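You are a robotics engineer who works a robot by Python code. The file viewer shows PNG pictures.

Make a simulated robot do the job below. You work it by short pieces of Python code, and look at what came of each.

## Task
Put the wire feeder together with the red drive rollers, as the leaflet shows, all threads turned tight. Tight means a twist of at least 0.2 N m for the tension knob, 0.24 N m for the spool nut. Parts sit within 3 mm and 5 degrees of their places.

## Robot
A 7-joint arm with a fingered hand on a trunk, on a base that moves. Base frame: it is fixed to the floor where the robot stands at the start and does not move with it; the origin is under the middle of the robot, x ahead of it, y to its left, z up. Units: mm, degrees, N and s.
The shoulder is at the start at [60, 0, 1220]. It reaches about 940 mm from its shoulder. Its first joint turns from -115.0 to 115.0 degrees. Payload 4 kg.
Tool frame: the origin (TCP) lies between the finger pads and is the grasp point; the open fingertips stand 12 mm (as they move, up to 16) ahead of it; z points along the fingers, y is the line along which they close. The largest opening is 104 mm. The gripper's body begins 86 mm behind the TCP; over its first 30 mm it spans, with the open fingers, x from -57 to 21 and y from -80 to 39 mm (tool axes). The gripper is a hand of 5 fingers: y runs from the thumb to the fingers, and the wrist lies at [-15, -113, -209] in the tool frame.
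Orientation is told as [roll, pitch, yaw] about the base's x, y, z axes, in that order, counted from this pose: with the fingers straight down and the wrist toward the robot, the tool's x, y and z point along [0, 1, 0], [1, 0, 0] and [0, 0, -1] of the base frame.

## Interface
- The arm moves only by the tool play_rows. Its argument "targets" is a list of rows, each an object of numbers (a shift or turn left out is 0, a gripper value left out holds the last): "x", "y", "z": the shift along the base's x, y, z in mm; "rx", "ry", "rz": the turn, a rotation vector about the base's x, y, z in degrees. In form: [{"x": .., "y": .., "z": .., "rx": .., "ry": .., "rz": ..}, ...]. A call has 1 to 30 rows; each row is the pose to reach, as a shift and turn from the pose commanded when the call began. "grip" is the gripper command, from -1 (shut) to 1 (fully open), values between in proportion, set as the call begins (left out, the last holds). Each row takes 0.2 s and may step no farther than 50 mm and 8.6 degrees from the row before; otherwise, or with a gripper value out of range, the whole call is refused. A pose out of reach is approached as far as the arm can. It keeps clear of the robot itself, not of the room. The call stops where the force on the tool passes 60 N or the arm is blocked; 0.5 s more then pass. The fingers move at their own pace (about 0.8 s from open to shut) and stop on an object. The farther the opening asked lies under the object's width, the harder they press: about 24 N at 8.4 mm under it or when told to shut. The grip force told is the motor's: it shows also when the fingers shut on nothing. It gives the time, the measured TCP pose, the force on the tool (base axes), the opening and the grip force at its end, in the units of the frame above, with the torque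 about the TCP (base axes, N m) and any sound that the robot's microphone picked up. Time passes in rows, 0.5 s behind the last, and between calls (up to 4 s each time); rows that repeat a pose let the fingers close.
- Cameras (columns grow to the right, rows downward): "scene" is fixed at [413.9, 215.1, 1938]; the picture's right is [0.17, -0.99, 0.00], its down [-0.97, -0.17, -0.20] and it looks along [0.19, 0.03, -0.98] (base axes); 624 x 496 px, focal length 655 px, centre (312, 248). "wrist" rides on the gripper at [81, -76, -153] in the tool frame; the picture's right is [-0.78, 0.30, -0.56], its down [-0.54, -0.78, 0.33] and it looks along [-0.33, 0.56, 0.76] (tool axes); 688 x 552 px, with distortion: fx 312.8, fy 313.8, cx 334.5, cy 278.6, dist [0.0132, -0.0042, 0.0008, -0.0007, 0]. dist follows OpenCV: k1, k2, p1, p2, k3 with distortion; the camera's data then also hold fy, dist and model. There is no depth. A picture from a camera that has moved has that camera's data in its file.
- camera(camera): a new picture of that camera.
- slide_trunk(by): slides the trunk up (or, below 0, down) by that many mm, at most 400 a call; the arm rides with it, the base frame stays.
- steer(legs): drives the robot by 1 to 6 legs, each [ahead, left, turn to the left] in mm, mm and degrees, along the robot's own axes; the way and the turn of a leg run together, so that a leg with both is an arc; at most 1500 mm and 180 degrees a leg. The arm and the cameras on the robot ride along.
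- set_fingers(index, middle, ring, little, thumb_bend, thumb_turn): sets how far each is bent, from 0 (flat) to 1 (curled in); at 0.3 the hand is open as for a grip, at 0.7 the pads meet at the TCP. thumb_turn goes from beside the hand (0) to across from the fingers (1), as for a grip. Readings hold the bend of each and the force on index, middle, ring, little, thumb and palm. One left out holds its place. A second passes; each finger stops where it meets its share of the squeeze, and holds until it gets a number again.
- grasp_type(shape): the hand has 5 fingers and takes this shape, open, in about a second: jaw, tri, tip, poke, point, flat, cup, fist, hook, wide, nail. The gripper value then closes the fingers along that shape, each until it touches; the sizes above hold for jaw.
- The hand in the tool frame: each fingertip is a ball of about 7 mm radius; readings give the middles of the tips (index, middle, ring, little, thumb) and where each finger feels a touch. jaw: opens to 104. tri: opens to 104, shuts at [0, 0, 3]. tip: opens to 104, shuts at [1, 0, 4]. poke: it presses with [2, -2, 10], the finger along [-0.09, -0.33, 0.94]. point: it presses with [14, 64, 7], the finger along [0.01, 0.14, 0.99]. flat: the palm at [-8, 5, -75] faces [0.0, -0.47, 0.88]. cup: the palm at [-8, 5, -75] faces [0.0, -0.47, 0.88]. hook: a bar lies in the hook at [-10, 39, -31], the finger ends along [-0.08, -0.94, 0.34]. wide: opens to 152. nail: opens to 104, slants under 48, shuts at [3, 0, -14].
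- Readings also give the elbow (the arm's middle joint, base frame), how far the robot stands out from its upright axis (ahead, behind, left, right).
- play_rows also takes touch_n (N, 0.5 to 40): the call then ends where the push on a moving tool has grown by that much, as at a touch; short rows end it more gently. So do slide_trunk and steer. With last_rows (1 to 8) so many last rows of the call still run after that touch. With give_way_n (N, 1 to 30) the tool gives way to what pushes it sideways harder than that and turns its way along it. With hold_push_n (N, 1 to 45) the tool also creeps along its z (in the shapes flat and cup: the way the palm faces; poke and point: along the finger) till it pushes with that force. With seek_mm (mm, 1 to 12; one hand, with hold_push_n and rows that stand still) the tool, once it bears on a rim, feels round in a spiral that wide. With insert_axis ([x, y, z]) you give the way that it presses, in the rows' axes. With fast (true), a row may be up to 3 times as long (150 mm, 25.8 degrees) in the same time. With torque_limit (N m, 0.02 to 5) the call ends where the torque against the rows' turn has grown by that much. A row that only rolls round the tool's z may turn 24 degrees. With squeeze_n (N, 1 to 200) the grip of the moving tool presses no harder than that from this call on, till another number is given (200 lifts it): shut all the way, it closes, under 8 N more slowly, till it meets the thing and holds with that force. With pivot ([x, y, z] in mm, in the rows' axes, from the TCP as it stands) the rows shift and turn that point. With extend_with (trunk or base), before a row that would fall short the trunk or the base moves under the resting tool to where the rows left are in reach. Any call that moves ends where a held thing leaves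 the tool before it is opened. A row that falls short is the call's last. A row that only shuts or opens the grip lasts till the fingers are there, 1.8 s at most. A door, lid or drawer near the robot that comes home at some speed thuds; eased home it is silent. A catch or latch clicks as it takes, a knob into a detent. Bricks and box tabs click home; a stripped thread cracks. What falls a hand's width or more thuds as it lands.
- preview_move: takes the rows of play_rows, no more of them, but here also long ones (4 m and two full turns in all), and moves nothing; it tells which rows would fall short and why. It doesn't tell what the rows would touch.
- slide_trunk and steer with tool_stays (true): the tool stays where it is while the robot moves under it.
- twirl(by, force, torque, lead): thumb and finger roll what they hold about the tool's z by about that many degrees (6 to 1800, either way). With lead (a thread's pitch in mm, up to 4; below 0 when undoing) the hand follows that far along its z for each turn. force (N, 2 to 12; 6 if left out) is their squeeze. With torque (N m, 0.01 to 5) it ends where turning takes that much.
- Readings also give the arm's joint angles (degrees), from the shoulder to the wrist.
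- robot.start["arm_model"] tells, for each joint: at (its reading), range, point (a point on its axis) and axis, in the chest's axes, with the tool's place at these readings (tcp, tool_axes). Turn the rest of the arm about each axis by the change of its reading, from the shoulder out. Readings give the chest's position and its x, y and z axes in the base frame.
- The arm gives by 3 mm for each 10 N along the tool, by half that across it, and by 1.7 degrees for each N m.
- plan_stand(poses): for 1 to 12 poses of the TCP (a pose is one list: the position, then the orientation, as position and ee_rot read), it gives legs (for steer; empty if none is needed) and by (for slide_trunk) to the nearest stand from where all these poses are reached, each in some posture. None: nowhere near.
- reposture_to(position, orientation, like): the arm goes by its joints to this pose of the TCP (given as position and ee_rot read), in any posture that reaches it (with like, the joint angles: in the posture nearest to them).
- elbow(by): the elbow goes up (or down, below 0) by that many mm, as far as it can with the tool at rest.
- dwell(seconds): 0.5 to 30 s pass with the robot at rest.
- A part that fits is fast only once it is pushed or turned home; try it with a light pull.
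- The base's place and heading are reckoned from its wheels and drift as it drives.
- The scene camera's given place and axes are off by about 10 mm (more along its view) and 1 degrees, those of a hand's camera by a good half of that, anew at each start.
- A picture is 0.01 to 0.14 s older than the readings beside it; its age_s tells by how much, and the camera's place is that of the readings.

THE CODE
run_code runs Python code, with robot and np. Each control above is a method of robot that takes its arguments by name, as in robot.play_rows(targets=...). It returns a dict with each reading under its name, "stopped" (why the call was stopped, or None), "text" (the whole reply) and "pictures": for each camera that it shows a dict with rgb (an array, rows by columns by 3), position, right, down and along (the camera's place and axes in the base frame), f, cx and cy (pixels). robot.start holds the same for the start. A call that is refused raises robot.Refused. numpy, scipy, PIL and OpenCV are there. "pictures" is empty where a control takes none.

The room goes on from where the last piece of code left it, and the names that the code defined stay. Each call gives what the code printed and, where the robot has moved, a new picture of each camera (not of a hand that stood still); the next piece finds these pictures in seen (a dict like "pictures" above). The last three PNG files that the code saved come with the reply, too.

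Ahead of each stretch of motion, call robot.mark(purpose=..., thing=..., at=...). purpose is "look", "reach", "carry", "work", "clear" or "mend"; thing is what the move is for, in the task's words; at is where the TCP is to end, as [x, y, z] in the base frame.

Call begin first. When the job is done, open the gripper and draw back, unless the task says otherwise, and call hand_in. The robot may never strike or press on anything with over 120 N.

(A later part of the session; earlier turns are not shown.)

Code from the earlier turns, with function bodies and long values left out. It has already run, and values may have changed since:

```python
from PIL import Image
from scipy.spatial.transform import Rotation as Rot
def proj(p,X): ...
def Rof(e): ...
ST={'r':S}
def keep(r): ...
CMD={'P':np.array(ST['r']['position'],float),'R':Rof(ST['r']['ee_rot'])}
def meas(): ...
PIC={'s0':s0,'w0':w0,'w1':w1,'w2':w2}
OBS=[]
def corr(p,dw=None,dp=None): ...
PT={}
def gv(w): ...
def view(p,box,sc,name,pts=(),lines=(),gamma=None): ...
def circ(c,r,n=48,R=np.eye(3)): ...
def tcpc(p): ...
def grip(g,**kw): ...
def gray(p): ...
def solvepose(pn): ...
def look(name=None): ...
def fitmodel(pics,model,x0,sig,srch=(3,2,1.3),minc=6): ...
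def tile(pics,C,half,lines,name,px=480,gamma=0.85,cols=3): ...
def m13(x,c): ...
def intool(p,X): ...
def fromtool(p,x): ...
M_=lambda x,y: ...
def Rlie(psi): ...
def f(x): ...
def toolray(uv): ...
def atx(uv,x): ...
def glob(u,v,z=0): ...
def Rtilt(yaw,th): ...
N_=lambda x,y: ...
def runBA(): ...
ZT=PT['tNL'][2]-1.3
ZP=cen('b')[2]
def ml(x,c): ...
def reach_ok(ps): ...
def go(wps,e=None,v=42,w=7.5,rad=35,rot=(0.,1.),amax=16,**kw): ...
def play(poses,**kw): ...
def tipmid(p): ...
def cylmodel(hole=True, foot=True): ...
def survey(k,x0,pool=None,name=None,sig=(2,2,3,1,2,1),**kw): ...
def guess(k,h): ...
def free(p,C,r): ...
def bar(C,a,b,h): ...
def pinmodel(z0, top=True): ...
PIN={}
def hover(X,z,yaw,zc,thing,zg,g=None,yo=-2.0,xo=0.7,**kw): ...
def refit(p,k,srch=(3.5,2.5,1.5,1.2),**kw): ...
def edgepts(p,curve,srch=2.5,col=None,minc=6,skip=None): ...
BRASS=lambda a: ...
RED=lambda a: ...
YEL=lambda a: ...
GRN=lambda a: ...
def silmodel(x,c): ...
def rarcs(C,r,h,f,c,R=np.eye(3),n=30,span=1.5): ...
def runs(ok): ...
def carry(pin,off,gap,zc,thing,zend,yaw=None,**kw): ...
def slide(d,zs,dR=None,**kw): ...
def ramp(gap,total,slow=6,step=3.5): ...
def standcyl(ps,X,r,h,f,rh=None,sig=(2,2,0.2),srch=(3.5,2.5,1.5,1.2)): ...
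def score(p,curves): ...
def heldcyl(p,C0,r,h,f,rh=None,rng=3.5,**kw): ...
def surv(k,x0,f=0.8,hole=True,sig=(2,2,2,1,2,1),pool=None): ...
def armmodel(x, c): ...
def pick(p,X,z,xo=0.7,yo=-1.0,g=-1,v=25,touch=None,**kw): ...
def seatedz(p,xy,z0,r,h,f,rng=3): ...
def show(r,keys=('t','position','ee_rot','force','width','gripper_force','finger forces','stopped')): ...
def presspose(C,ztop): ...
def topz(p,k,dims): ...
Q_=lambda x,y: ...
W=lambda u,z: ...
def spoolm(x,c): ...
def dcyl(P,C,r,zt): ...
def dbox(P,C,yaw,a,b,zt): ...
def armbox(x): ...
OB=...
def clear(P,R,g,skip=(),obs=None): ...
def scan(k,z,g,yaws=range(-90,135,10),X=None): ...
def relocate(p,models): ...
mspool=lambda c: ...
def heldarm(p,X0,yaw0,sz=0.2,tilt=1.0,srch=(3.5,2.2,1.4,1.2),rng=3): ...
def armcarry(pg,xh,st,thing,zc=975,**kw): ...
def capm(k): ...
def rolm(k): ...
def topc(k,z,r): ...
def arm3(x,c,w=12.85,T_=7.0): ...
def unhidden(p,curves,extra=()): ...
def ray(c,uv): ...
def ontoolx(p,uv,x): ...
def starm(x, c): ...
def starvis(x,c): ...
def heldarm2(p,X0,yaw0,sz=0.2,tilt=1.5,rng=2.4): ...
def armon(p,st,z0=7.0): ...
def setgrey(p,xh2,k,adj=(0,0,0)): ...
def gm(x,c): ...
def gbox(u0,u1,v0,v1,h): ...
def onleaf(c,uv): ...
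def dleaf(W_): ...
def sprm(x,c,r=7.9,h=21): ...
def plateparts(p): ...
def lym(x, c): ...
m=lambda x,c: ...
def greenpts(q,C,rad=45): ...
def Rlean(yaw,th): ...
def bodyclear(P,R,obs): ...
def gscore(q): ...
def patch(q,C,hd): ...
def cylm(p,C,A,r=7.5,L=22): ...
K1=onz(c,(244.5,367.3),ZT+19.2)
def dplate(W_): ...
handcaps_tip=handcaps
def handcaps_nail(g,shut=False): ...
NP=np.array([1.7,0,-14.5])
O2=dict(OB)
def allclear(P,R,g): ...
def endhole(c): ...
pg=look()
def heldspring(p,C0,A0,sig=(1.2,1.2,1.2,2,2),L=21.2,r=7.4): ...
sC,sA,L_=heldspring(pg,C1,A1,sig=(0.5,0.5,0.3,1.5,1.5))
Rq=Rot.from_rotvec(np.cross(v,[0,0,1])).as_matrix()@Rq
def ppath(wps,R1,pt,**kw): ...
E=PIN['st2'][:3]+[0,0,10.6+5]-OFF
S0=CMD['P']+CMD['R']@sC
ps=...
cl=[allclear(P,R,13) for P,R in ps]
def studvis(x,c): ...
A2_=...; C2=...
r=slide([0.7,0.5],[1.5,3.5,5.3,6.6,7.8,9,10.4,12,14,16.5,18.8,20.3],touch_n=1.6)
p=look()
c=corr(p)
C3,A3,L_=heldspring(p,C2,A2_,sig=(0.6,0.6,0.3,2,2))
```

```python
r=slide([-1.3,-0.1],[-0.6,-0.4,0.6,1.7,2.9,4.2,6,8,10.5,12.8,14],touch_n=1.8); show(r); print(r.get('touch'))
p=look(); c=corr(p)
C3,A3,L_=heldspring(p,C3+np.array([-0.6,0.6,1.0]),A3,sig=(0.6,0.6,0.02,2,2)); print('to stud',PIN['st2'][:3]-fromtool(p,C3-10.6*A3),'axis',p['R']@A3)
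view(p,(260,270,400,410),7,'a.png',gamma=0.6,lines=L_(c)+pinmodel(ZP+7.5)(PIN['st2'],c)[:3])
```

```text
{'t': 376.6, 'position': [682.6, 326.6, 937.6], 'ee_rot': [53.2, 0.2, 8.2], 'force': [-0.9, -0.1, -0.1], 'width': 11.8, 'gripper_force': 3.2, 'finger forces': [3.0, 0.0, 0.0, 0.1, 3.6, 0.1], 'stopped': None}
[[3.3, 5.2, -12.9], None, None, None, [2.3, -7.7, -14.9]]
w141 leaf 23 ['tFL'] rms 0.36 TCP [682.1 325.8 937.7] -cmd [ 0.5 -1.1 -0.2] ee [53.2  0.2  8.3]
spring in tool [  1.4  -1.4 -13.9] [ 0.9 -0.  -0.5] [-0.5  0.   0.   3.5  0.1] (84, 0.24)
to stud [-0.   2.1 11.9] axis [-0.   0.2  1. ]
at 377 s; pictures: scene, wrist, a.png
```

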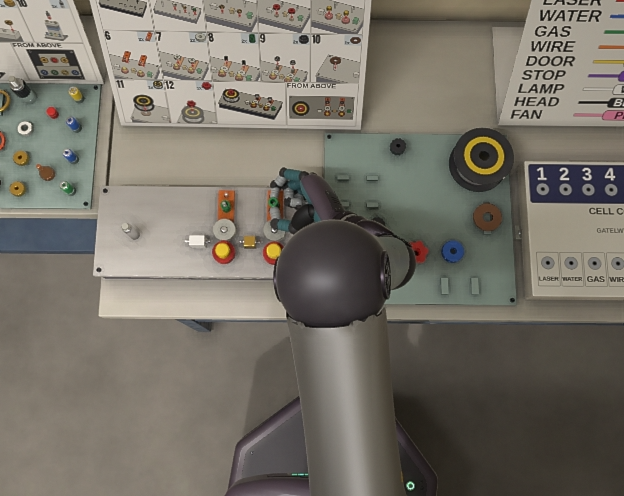

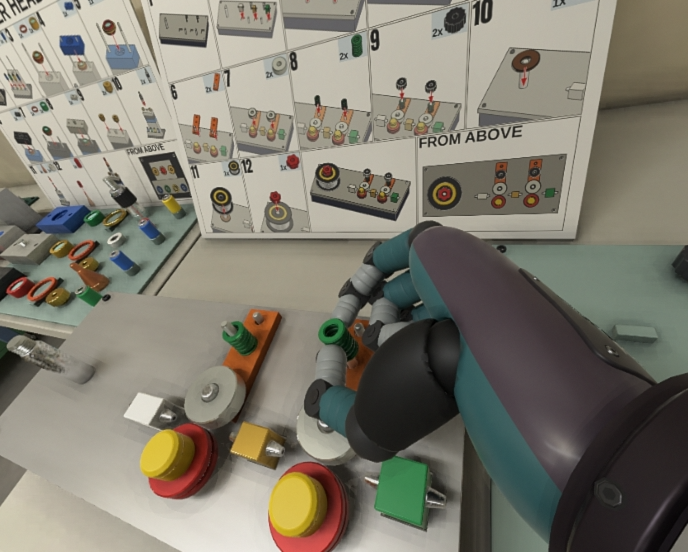

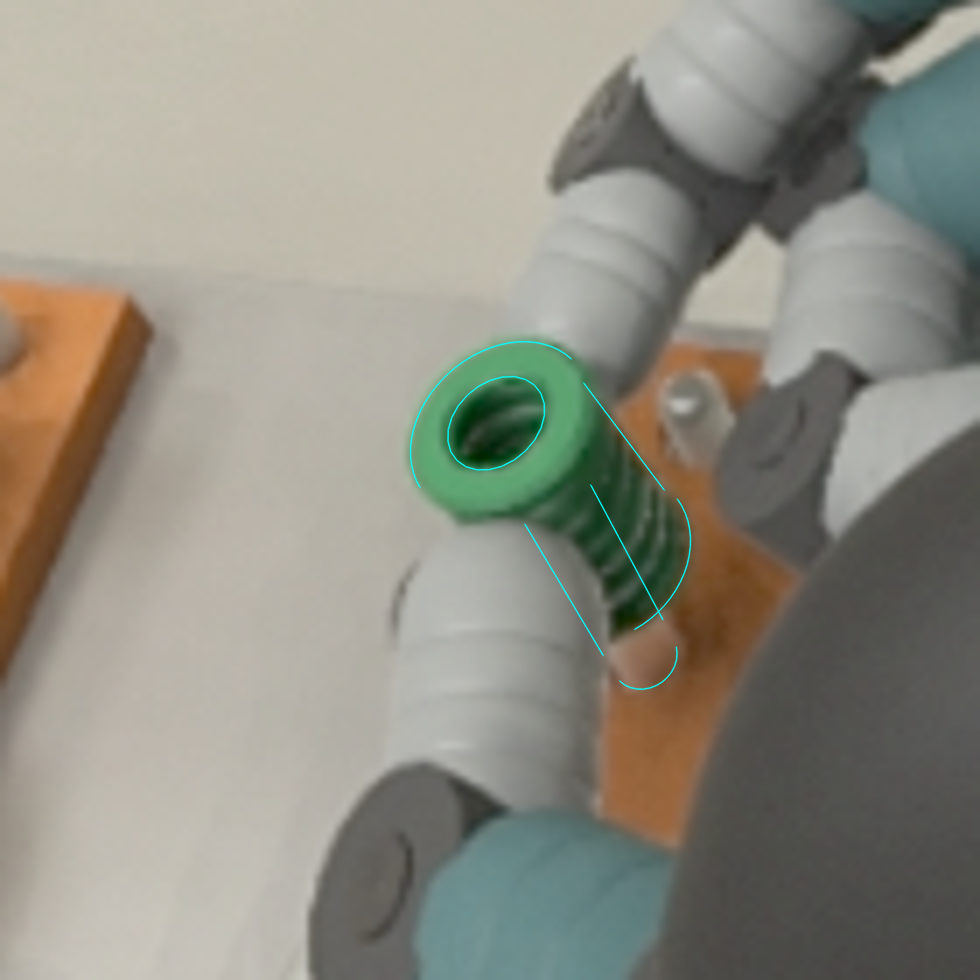

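```python
robot.mark(purpose='clear',thing='green spring',at=[682,326,975])
r=grip(gv(25)); show(r)
p=look(); c=corr(p)
view(p,(200,270,400,430),5,'a.png',gamma=0.6,lines=[cv for k in('st1','st2') for cv in rarcs(np.r_[PIN[k][:2],ZP+7.7+21.2],7.4,21.2,0.8,c)+pinmodel(ZP+7.5)(PIN[k],c)[3:]])
```

```text
{'t': 378.1, 'position': [682.7, 326.8, 937.4], 'ee_rot': [53.2, 0.2, 8.2], 'force': [0.6, 0.7, -0.7], 'width': 25.3, 'gripper_force': 0.0, 'finger forces': [0.0, 0.0, 0.0, 0.0, 0.0, 0.0], 'stopped': None} mean force: [-0.16, -0.62, -0.07]
w142 leaf 23 ['tFL'] rms 0.29 TCP [682.2 326.1 937.4] -cmd [ 0.6 -0.9 -0.5] ee [53.2  0.2  8.3]
at 378 s; pictures: scene, wrist, a.png
```

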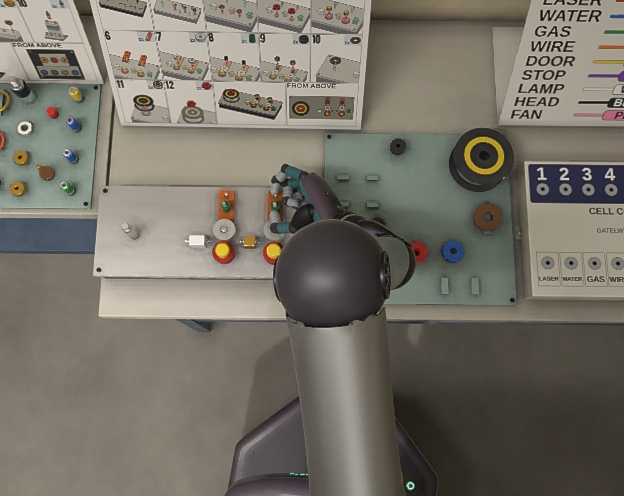

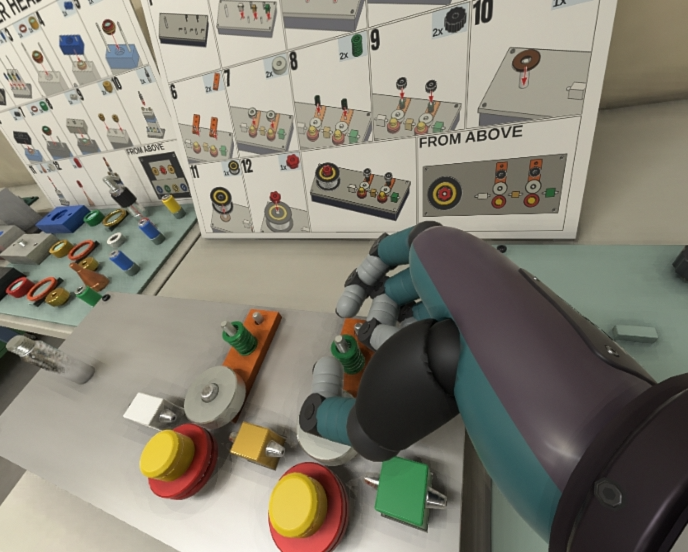

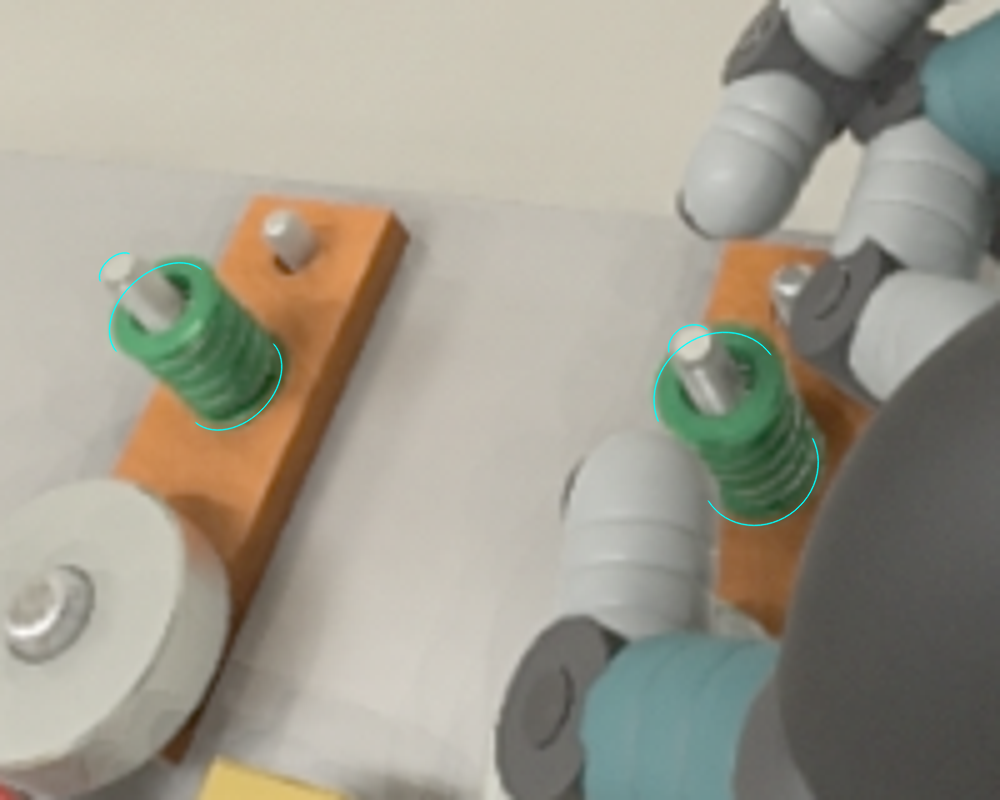

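```python
def knobm(x,c,R=np.eye(3),ph=None):
    return rarcs(x[:3],12.9,13,0.8,c,R)[:1]+[circ(x[:3],3.3,20,R)]
def knobo(x,c):
    # x,y,ztop,phase,rmean,amp,rhole : far half of the fluted top rim, and the hole
    d=x[:2]-c['position'][:2]; a0=np.arctan2(d[1],d[0]); t=a0+np.linspace(-1.4,1.4,70); r=x[4]+x[5]*(1-2*np.abs(np.sin(6*(t-np.radians(x[3])))))
    return [np.c_[x[0]+r*np.cos(t),x[1]+r*np.sin(t),x[2]-0.4+0*t],circ(x[:3],x[6],24)]
q=PIC['w134']; best=max([np.r_[K1[:2],ZT+19.2,ph,12.8,0.7,3.4] for ph in range(0,30,2)],key=lambda x:score(q,knobo(x,corr(q))))
ps_=[PIC[n] for n in('w128','w132','w133','w134')]
KN1,qq=fitmodel(ps_,knobo,best,[1.5,1.5,1.5,4,.6,.3,.4],srch=(3,2,1.3),minc=4); print(KN1,KN1[2]-ZT,qq)
tile(ps_[1:],KN1[:3],20,lambda c:knobo(KN1,c),'a.png',px=450,gamma=0.55)
handcaps=handcaps_tip; scan('knob1',ZT+16,26,range(60,135,10),X=KN1)
O2['knob1']=OB['knob1']
```

```text
[691.2 147.6 886.2  28.3  13.2   0.6   3.8] 19.88557569526074 (352, 0.16)
knob1 [(60, 2.9, 'blue1', 'thumb'), (70, 5.0, 'tray', 'index'), (80, 5.0, 'tray', 'index'), (90, 5.0, 'tray', 'index'), (100, 5.0, 'tray', 'index'), (110, 5.0, 'tray', 'index'), (120, 5.0, 'tray', 'index'), (130, 5.0, 'tray', 'index')]
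at 378 s; pictures: a.png
```

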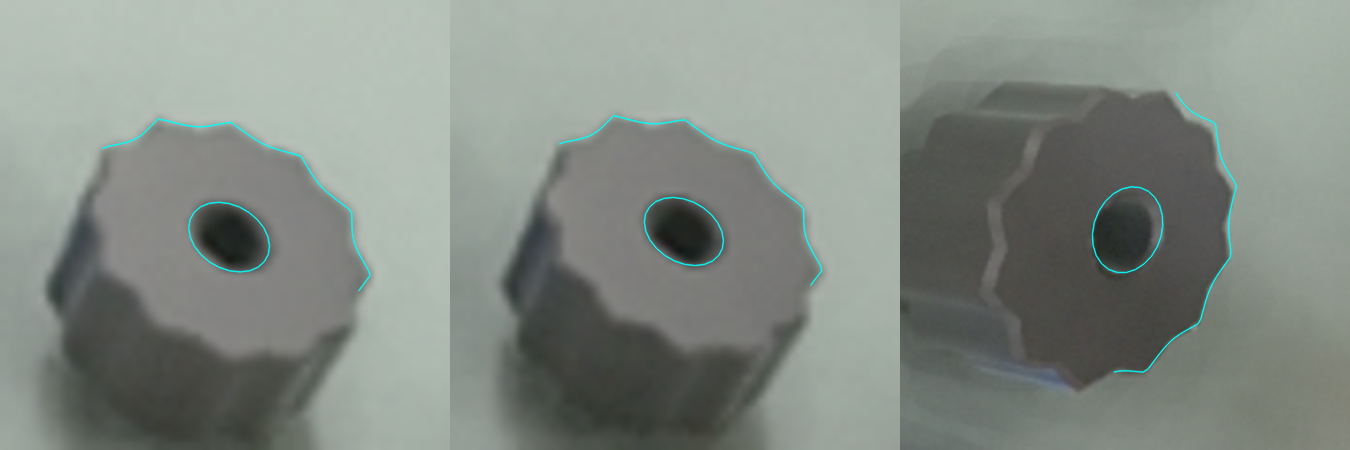

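```python
Rk=Rof([0,0,103.3]); t=np.r_[KN1[:2],ZT+50]-Rk@[0.7,-0.8,0]
handcaps=handcaps_nail
S0=CMD['P']+CMD['R']@NP; E=t+Rk@NP
ps=ppath([S0+[0,0,48],[E[0],E[1]+10,985],E],Rk,NP,v=40,w=7.8,rad=28,rot=(0.08,0.85),amax=14)
cl=[allclear(P,R,20) for P,R in ps]; print(len(ps),[c_[0][0] for c_ in cl],min(c_[1] for c_ in cl)); assert min(c_[0] for c_ in cl[1:])[0]>5
reach_ok(ps)
robot.mark(purpose='reach',thing='tension knob',at=[float(t[0]),float(t[1]),ZT+16.3])
r=play(ps); show(r); print(r['joint angles'])
handcaps=handcaps_tip
r=keep(robot.grasp_type(shape='tip'))
p=look()
x,qq=fitmodel([p],knobo,KN1,[1.5,1.5,0.05,3,.05,.05,.05],srch=(3,2,1.3),minc=4); print(x,qq,intool(p,x))
tile([p],x[:3],30,lambda c:knobo(x,c),'a.png',px=600,gamma=0.55)
```

```text
19 [14.9, 28.7, 41.7, 51.2, 52.1, 52.4, 54.9, 58.5, 64.3, 71.7, 72.3, 74.0, 77.7, 81.5, 82.4, 74.2, 54.6, 42.5, 38.1] (43.7, 'plate')
{'t': 382.4, 'position': [692.1, 148.9, 915.5], 'ee_rot': [0.6, 0.0, 103.2], 'force': [0.2, -0.4, 0.4], 'width': 25.2, 'gripper_force': 0.0, 'finger forces': [0.1, 0.1, 0.0, 0.0, 0.0, 0.0], 'stopped': None}
[-13.4, 67.5, -35.5, 78.5, -111.1, -79.4, 30.3]
w143 leaf 13 ['pNR', 'tNL'] rms 0.24 TCP [691.6 147.9 915. ] -cmd [-0.  -0.6 -1.3] ee [  0.6   0.1 103.1]
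[690.6 147.4 886.2  27.9  13.2   0.6   3.8] (92, 0.18) [ 0.8 -0.2 28.8]
at 383 s; pictures: scene, wrist, a.png
```

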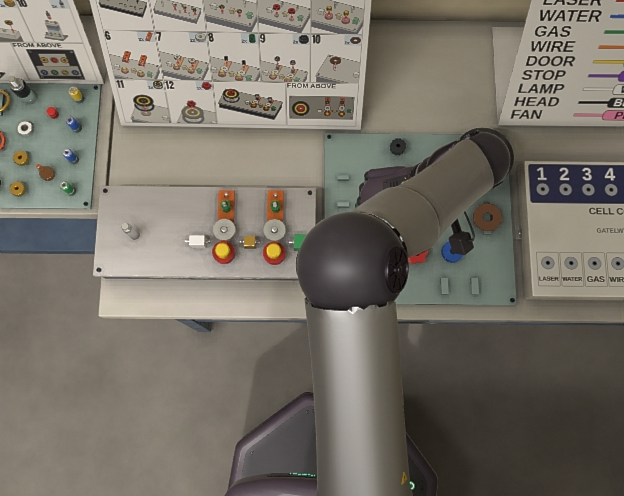

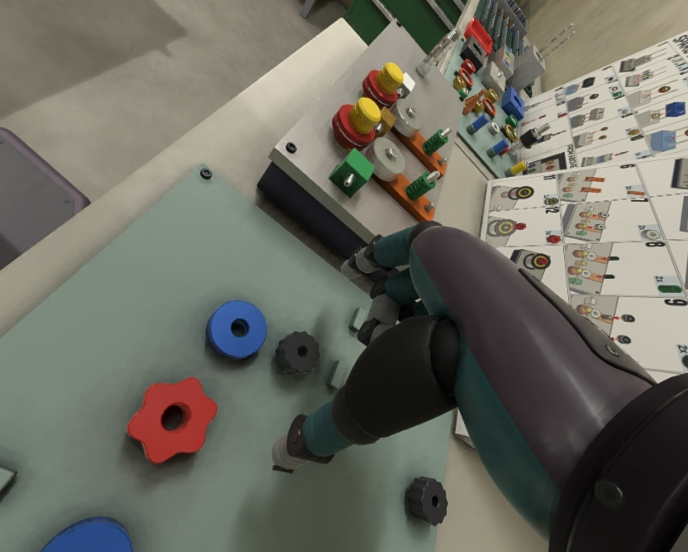

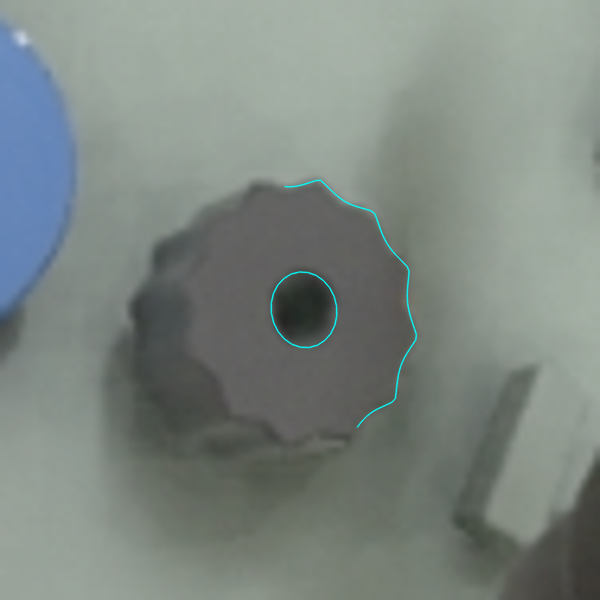

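```python
KX=x.copy()
d=(CMD['R']@[0.3,0.2,0])[:2]; H=p['P'][2]-(ZT+16.5)
r=slide(d,[0,1,5,13,22,H-4,H-1,H],grip=gv(38)); show(r)
r=play([(CMD['P'],CMD['R'])]*4,grip=-1,squeeze_n=6); show(r); print(r['fingertips'][0],r['fingertips'][4],r.get('touch'))
p1=look()
def heldknob(p,top0,ph0,sz=0.05,tilt=1.5):
    def full(x,c):
        R=Rot.from_euler('xy',x[4:6],degrees=True).as_matrix()
        return [x[:3]+(cv-x[:3])@R.T for cv in knobo(np.r_[x[:4],13.2,0.6,3.8],c)]
    c=corr(p); x0=np.r_[top0,ph0,0,0]; sel=[(k,g) for k,ok in enumerate(unhidden(p,full(x0,c))) for g in runs(ok)]
    m=lambda x,c:[full(x,c)[k][g] for k,g in sel]
    x0=max([x0+[a,b,0,g,0,0] for a in np.arange(-2,2.1,.5) for b in np.arange(-2,2.1,.5) for g in(-12,-8,-4,0,4,8,12)],key=lambda x:score(p,m(x,c)))
    x,q=fitmodel([p],m,x0,[2,2,sz,4,tilt,tilt],srch=(2,1.5,1.2),minc=4); print('knob top',x,q,'in tool',intool(p,x)); return x,(lambda c:m(x,c))
xk,L1=heldknob(p1,KX[:3],KX[3]); offk=intool(p1,xk)
robot.mark(purpose='carry',thing='tension knob',at=[670,395,ZP+55])
r=slide([0,0],[-2,-6,-11]); show(r); print(r['fingertips'][0],r['fingertips'][4],r.get('touch'))
pg=look(); xk2,L_=heldknob(pg,fromtool(pg,offk),xk[3],tilt=3)
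Image.fromarray(np.hstack([tile([p1],xk[:3],24,L1,None,px=600,gamma=0.55),tile([pg],xk2[:3],24,L_,None,px=600,gamma=0.55)])).save('a.png')
```

```text
{'t': 388.7, 'position': [691.2, 148.1, 883.8], 'ee_rot': [0.6, 0.0, 103.2], 'force': [-0.3, 0.0, 0.7], 'width': 38.6, 'gripper_force': 0.0, 'finger forces': [0.1, 0.0, 0.1, 0.0, 0.0, 0.1], 'stopped': None}
{'t': 390.9, 'position': [691.2, 148.3, 883.7], 'ee_rot': [0.6, 0.0, 103.2], 'force': [-1.4, -0.2, 0.7], 'width': 23.7, 'gripper_force': 6.5, 'finger forces': [5.0, 0.0, 0.1, 0.0, 5.1, 0.0], 'stopped': None} mean force: [-0.02, -0.03, 0.16]
[1.1, 19.0, 4.3] [0.2, -17.8, 2.6] [[0.7, 14.4, 4.1], None, None, None, [-1.0, -12.4, 3.2]]
w144 leaf 12 ['pNR', 'pFL', 'tNL'] rms 0.27 TCP [691.3 148.2 883.9] -cmd [-0.1 -0.4 -0.3] ee [  0.7   0.2 103.1]
knob top [690.6 149.6 886.3  31.9  -1.9  -0.3] (91, 0.17) in tool [ 0.4  1.5 -2.4]
{'t': 392.0, 'position': [690.3, 149.5, 895.7], 'ee_rot': [0.5, 0.0, 103.2], 'force': [0.0, 0.1, -1.2], 'width': 23.7, 'gripper_force': 6.4, 'finger forces': [5.1, 0.1, 0.0, 0.0, 5.0, 0.1], 'stopped': None}
[1.1, 19.0, 4.3] [0.2, -17.8, 2.6] [[0.7, 13.8, 3.4], None, None, None, [-1.4, -12.3, 3.7]]
w145 leaf 12 ['pNR', 'pFL', 'tNL'] rms 0.30 TCP [690.5 149.1 895. ] -cmd [-0.8  0.5 -0.2] ee [  0.6   0.2 103.1]
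knob top [689.9 150.6 897.4  31.4  -2.4  -0.2] (90, 0.14) in tool [ 0.3  1.6 -2.4]
at 392 s; pictures: scene, wrist, a.png
```

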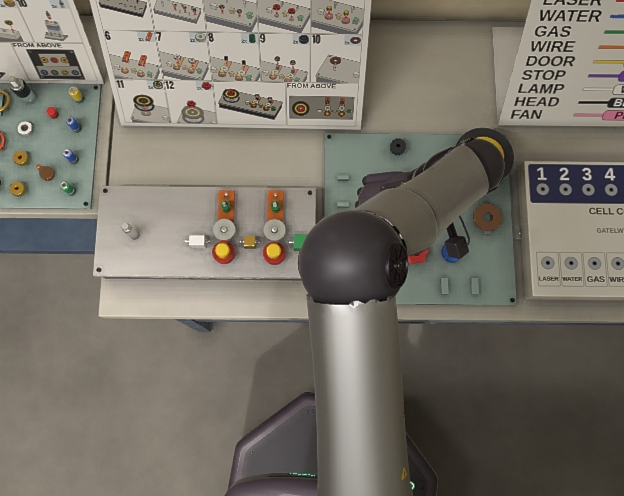

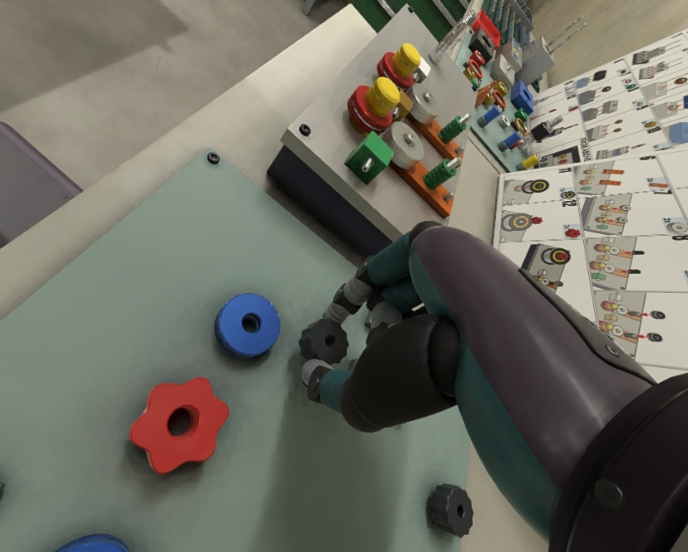

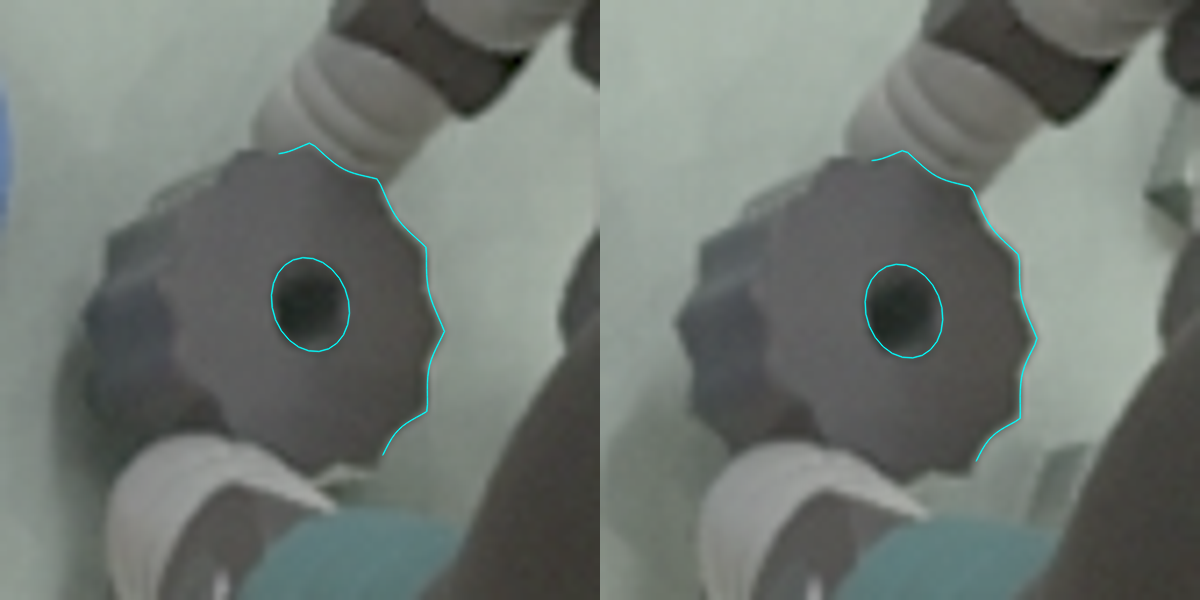

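```python
offk=intool(pg,xk2); OFF=np.array([0.0,-0.8,-1.2])
p=carry(PIN['st1'],offk+[0,-0.7,19.9],4.5,985,'tension knob',ZP+55,yaw=100,v=26,amax=7)
assert not ST['r']['stopped']
relocate(p,plateparts(p))
xk3,L_=heldknob(p,fromtool(p,offk),xk2[3]-3.3,tilt=3)
Rk=Rot.from_euler('xy',xk3[4:6],degrees=True).as_matrix(); Bk=xk3[:3]-19.9*Rk[:,2]; print('bottom to stud',PIN['st1'][:3]-Bk,'top to stud',PIN['st1'][:3]-xk3[:3])
tile([p],xk3[:3]-[0,0,16],36,lambda c:L_(c)+pinmodel(ZP+29)(PIN['st1'],c)+rarcs(xk3[:3]-0*Rk[:,2],13.4,13.5,0.6,c,Rk)[1:],'a.png',px=800,gamma=0.55)
```

```text
{'t': 396.2, 'position': [670.6, 394.6, 971.7], 'ee_rot': [0.5, 0.2, 99.9], 'force': [0.2, -0.5, -0.1], 'width': 23.2, 'gripper_force': 5.9, 'finger forces': [4.6, 0.1, 0.1, 0.0, 4.5, 0.0], 'stopped': None}
[1.1, 19.0, 4.3] [0.7, -17.4, 2.6] q [-38.6, 58.2, -31.9, 82.2, -104.8, -66.7, 54.3]
w146 leaf 2 ['pNL'] rms 0.13 TCP [670.9 394.3 971.4] -cmd [ 0.3 -0.4 -0.4] ee [ 0.4  0.2 99.9]
relocated by [-0.  -0.1 -0.7] (178, 0.26) TCP [670.9 394.2 970.7]
knob top [670.  395.5 973.1  27.9  -2.2   0.8] (87, 0.16) in tool [ 0.6  1.4 -2.4]
bottom to stud [ 0.4  0.  -4.6] top to stud [  0.1  -0.8 -24.5]
at 396 s; pictures: scene, wrist, a.png
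```

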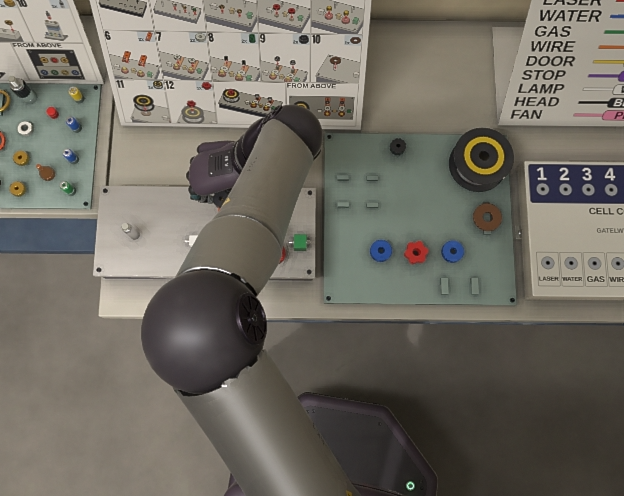

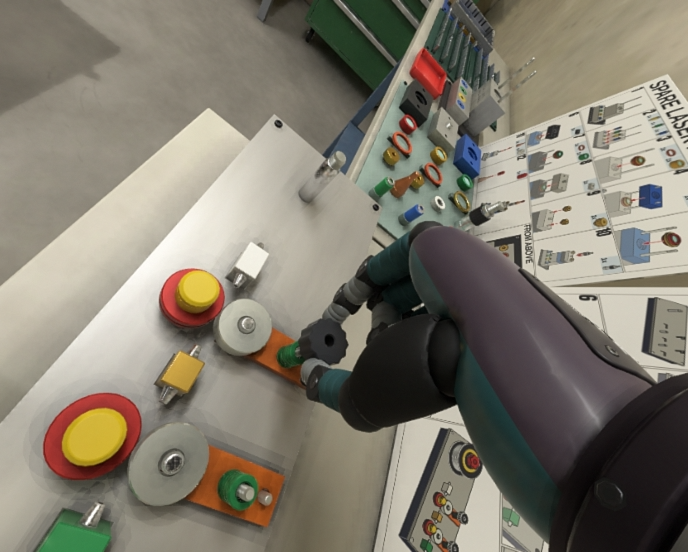

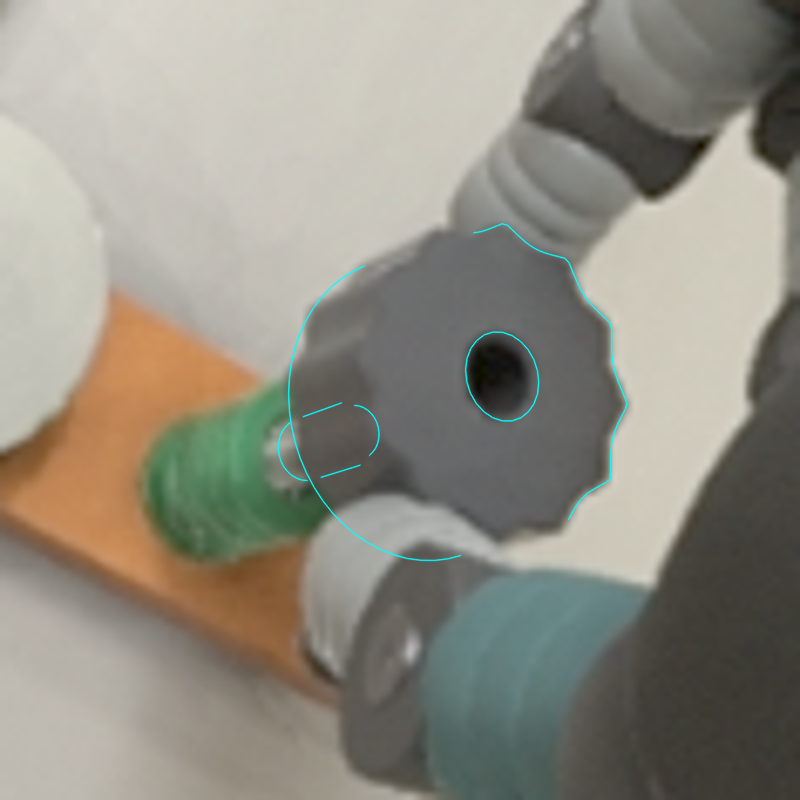

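```python
z0=CMD['P'][2]
r=slide([0.3,-0.3],[1.2,2.6,3.7,4.7,5.7,6.7,7.7,8.7,9.7,10.7,11.7,12.7],touch_n=2); show(r); print(r.get('touch'),'went',z0-CMD['P'][2])
p=look(); relocate(p,plateparts(p))
xk4,L_=heldknob(p,fromtool(p,offk),xk3[3],tilt=3,sz=0.2)
Rk=Rot.from_euler('xy',xk4[4:6],degrees=True).as_matrix(); Bk=xk4[:3]-19.9*Rk[:,2]; print('bottom to stud',PIN['st1'][:3]-Bk,'top to stud',PIN['st1'][:3]-xk4[:3])
tile([p],xk4[:3]-[0,0,16],36,lambda c:L_(c)+pinmodel(ZP+29)(PIN['st1'],c),'a.png',px=800,gamma=0.55)
```

```text
{'t': 398.9, 'position': [670.4, 394.5, 961.0], 'ee_rot': [0.5, 0.2, 99.9], 'force': [-1.2, 0.5, -0.6], 'width': 21.9, 'gripper_force': 6.6, 'finger forces': [5.2, 0.0, 0.0, 0.1, 4.4, 0.0], 'stopped': "stopped in row 11: the force on the tool changed by as much as was asked; the commanded pose now lies on the row's line, as far along as the tool got"}
[[1.1, 14.8, 3.6], None, None, None, [0.1, -11.0, 3.2]] went 10.786093375998462
w147 leaf 2 ['pFL', 'pNL'] rms 0.27 TCP [671.  393.7 960.8] -cmd [ 0.  -0.7 -0.2] ee [ 0.4  0.1 99.9]
relocated by [-0.1 -0.2 -0. ] (178, 0.25) TCP [670.8 393.5 960.8]
knob top [669.7 394.5 963.2  28.2  -1.3   0.4] (90, 0.18) in tool [ 0.9  1.1 -2.4]
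bottom to stud [0.5 0.7 5.3] top to stud [  0.4   0.2 -14.6]
at 399 s; pictures: scene, wrist, a.png
```

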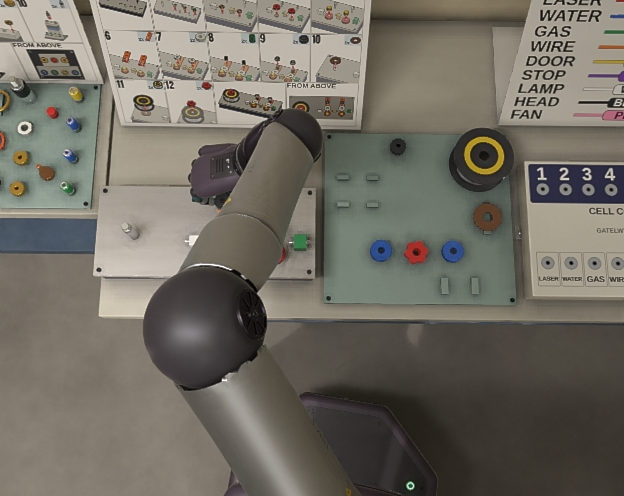

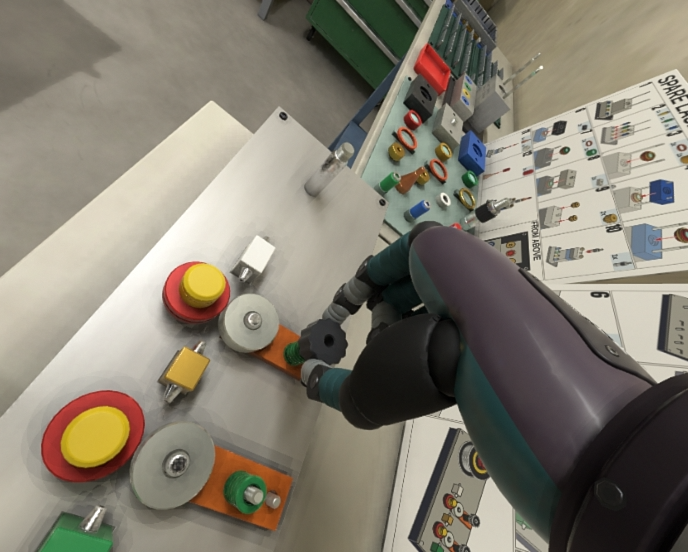

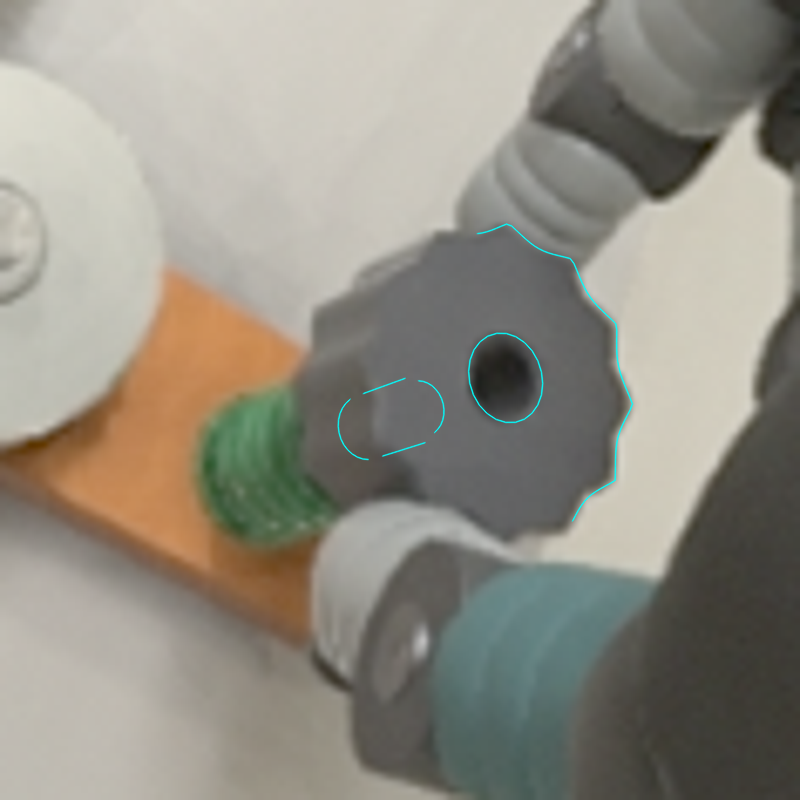

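```python
robot.mark(purpose='work',thing='tension knob',at=[670.8,393.5,956])
r=keep(robot.twirl(by=360,force=6,torque=0.27,lead=1.5)); print(r['text'])
CMD['P'],CMD['R']=meas()
p=look(); relocate(p,plateparts(p))
def knobz(p,st,z0):
    c=corr(p); x0=np.r_[PIN[st][:2],z0,0]
    full=lambda x,c:knobo(np.r_[x[:4],13.2,0.6,3.8],c)
    sel=[(k,g) for k,ok in enumerate(unhidden(p,full(x0,c))) for g in runs(ok)]; m=lambda x,c:[full(x,c)[k][g] for k,g in sel]
    x0=max([x0+[0,0,z,g] for z in np.arange(-5,3.1,.5) for g in range(0,30,3)],key=lambda x:score(p,m(x,c)))
    x,q=fitmodel([p],m,x0,[.02,.02,2,4],srch=(2,1.5,1.2),minc=4); print('knob top over plate %.2f phase %.1f'%(x[2]-ZP,x[3]%30),q); return x,(lambda c:m(x,c))
x_,_=knobz(PIC['w147'],'st1',963); xk,L_=knobz(p,'st1',962)
tile([p],xk[:3]-[0,0,12],36,L_,'a.png',px=700,gamma=0.55)
```

```text
t: 417.5
position: [670.4, 395.2, 961.1]
ee_rot: [0.5, 0.2, 99.9]
force: [-0.5, 0.0, -0.6]
ft_torque: [0.0, 0.01, 0.0]
width: 30.5
gripper_force: 0.1
shape: tip
bend: [0.58, 0.96, 0.97, 0.99, 0.61, 1.0]
finger forces: [0.0, 0.0, 0.0, 0.1, 0.0, 0.0]
fingertips: [[5.5, 22.0, 3.5], [-9.0, -2.8, -52.3], [-25.3, -5.5, -59.2], [-37.0, -7.0, -64.9], [-3.7, -23.2, 2.3]]
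joint angles: [-38.2, 59.5, -31.4, 81.9, -104.1, -66.1, 53.3]
elbow: [441.9, 309.2, 1400.4]
trunk travel left (down, up): [-803.0, 187.0]
robot x, y, heading: [146.4, 120.0, 0.2]
stands out: [618.0, 276.0, 322.0, 276.0]
chest position: [146.2, 122.9, 1222.8]
chest axes: [[1.0, 0.0006, -0.0018], [-0.0006, 1.0, -0.0016], [0.0018, 0.0016, 1.0]]
fingers rolled: 359.0
strokes: 9
w148 leaf 2 ['pFL', 'pNL'] rms 0.25 TCP [671.5 393.6 959.7] -cmd [ 1.1 -1.6 -1.4] ee [ 0.5  0.2 99.9]
relocated by [-0.3 -0.1 -0.4] (179, 0.25) TCP [671.2 393.4 959.4]
knob top over plate 53.10 phase 29.2 (86, 0.17)
knob top over plate 51.51 phase 13.0 (87, 0.13)
at 417 s; pictures: scene, wrist, a.png
```

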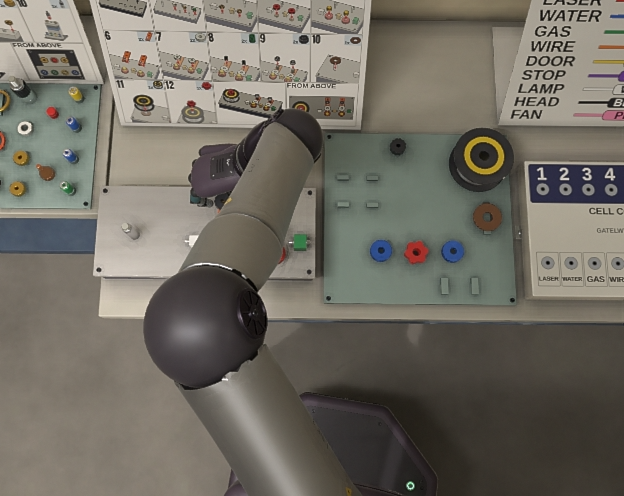

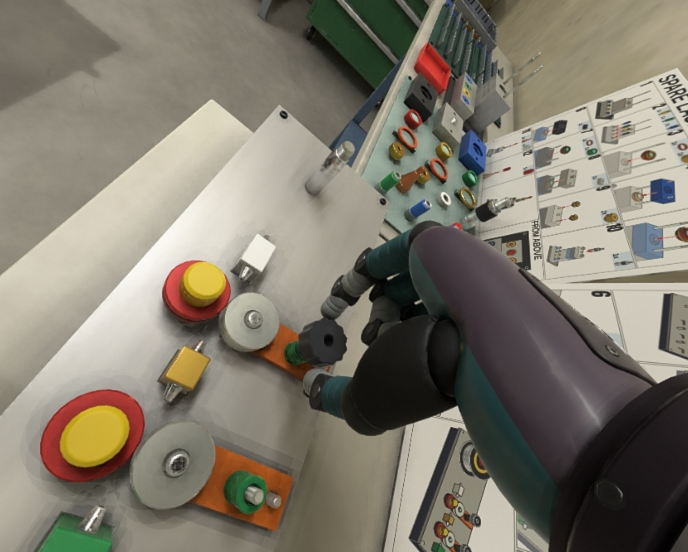

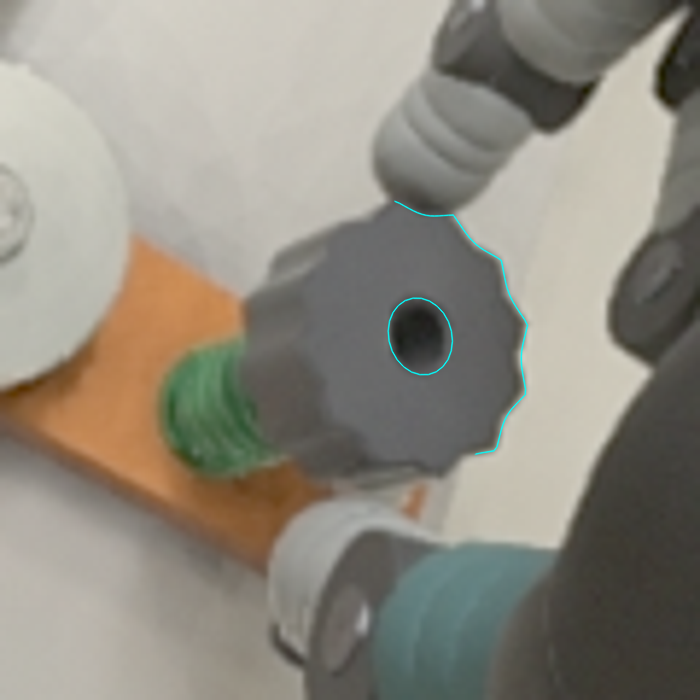

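```python
r=keep(robot.twirl(by=1080,force=6,torque=0.27,lead=1.5)); print('\n'.join(l for l in r['text'].split('\n') if not l.startswith(('chest','stands','robot x','trunk','elbow','bend'))))
CMD['P'],CMD['R']=meas()
p=look(); relocate(p,plateparts(p))
xk,L_=knobz(p,'st1',ZP+50)
tile([p],xk[:3]-[0,0,12],36,L_,'a.png',px=700,gamma=0.55)
```

```text
t: 481.2
position: [652.0, 376.4, 962.0]
ee_rot: [-1.4, -1.1, -100.9]
force: [-0.7, 0.3, 0.2]
mean force: [-2.22, 1.82, 0.09]
ft_torque: [0.04, -0.03, -0.01]
width: 0.2
gripper_force: 7.7
shape: tip
finger forces: [0.0, 0.1, 0.0, 0.0, 0.1, 0.1]
fingertips: [[1.9, 4.1, 4.1], [-8.6, -3.6, -47.8], [-24.5, -7.2, -54.9], [-36.0, -8.2, -62.4], [-1.3, -8.3, 4.0]]
joint angles: [-52.1, 65.4, -24.8, 64.6, -2.0, 81.9, 136.5]
fingers rolled: 937.0
strokes: 20
stopped: the grip shut on nothing
w149 leaf 0 ['pNR', 'pFR', 'tFL', 'tNL', 'tNR'] rms 0.78 TCP [652.4 377.3 961.3] -cmd [ 0.4  0.9 -0.7] ee [  -1.2   -0.9 -101. ]
numpy/_core/fromnumeric.py:3860: RuntimeWarning: Mean of empty slice.
  return _methods._mean(a, axis=axis, dtype=dtype,
numpy/_core/_methods.py:144: RuntimeWarning: invalid value encountered in scalar divide
  ret = ret.dtype.type(ret / rcount)
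relocated by [-0. -0. -0.] (0, nan) TCP [652.4 377.3 961.3]
knob top over plate 50.06 phase 27.3 (64, 0.17)
at 481 s; pictures: scene, wrist, a.png
```

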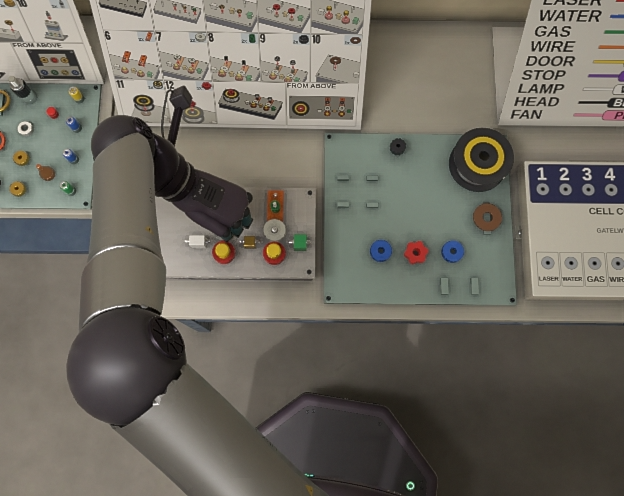

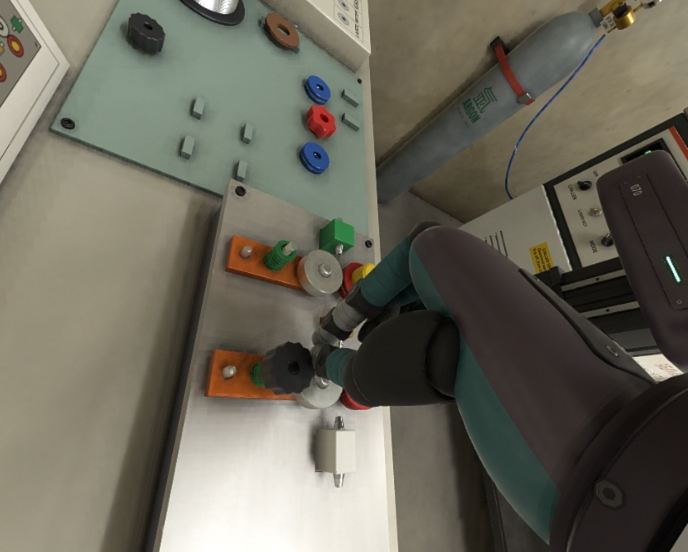

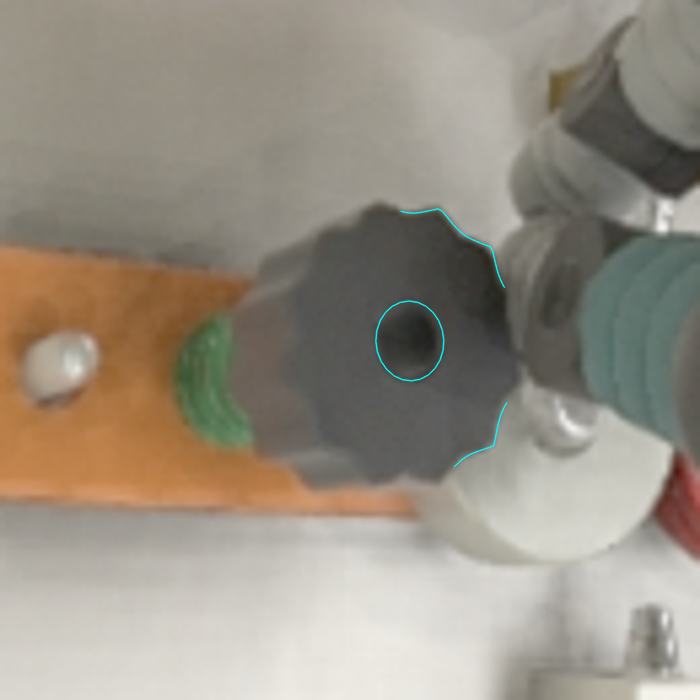

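```python
print([l for l in ST['r']['text'].split('\n') if 'heard' in l], ST['r'].keys())
p=look()
gr=lambda k,v:(lambda c:[circ(glob(18.2,v,0)*[1,1,0]+[0,0,ZP+19.4],17.7,48)[:0] ] ) 
ms2=[lambda c:pinmodel(ZP+7.5)(PIN['pv1'],c),lambda c:pinmodel(ZP+7.5)(PIN['pv2'],c),lambda c:pinmodel(ZP+29)(PIN['st2'],c)[1:]]+[lambda c,n=n:[circ(PT[n],3.9,20)] for n in('pFR',)]
c=corr(p)
view(p,(190,170,400,500),3.6,'a.png',gamma=0.6,lines=[cv for m in ms2 for cv in m(c)])
print([(o[1],np.round(proj(c,PT[o[1]])[0]-o[2],1)) for o in OBS if o[0]==p['name']])
```

```text
[] dict_keys(['stopped', 'text', 't', 'position', 'ee_rot', 'force', 'mean force', 'ft_torque', 'width', 'gripper_force', 'shape', 'bend', 'finger forces', 'fingertips', 'joint angles', 'elbow', 'trunk travel left (down, up)', 'robot x, y, heading', 'stands out', 'chest position', 'chest axes', 'fingers rolled', 'strokes', 'pictures'])
w150 leaf 0 ['pNR', 'pFR', 'tFL', 'tNL', 'tNR'] rms 0.77 TCP [652.3 377.3 961.3] -cmd [ 0.3  0.9 -0.7] ee [  -1.2   -0.9 -101. ]
[('pNR', array([ 0.1, -0.1])), ('pFR', array([0.1, 0.4])), ('tFL', array([ 0.1, -0.5])), ('tNL', array([-2.1,  0.9])), ('tNR', array([ 0.5, -0.3]))]
at 481 s; pictures: a.png
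```

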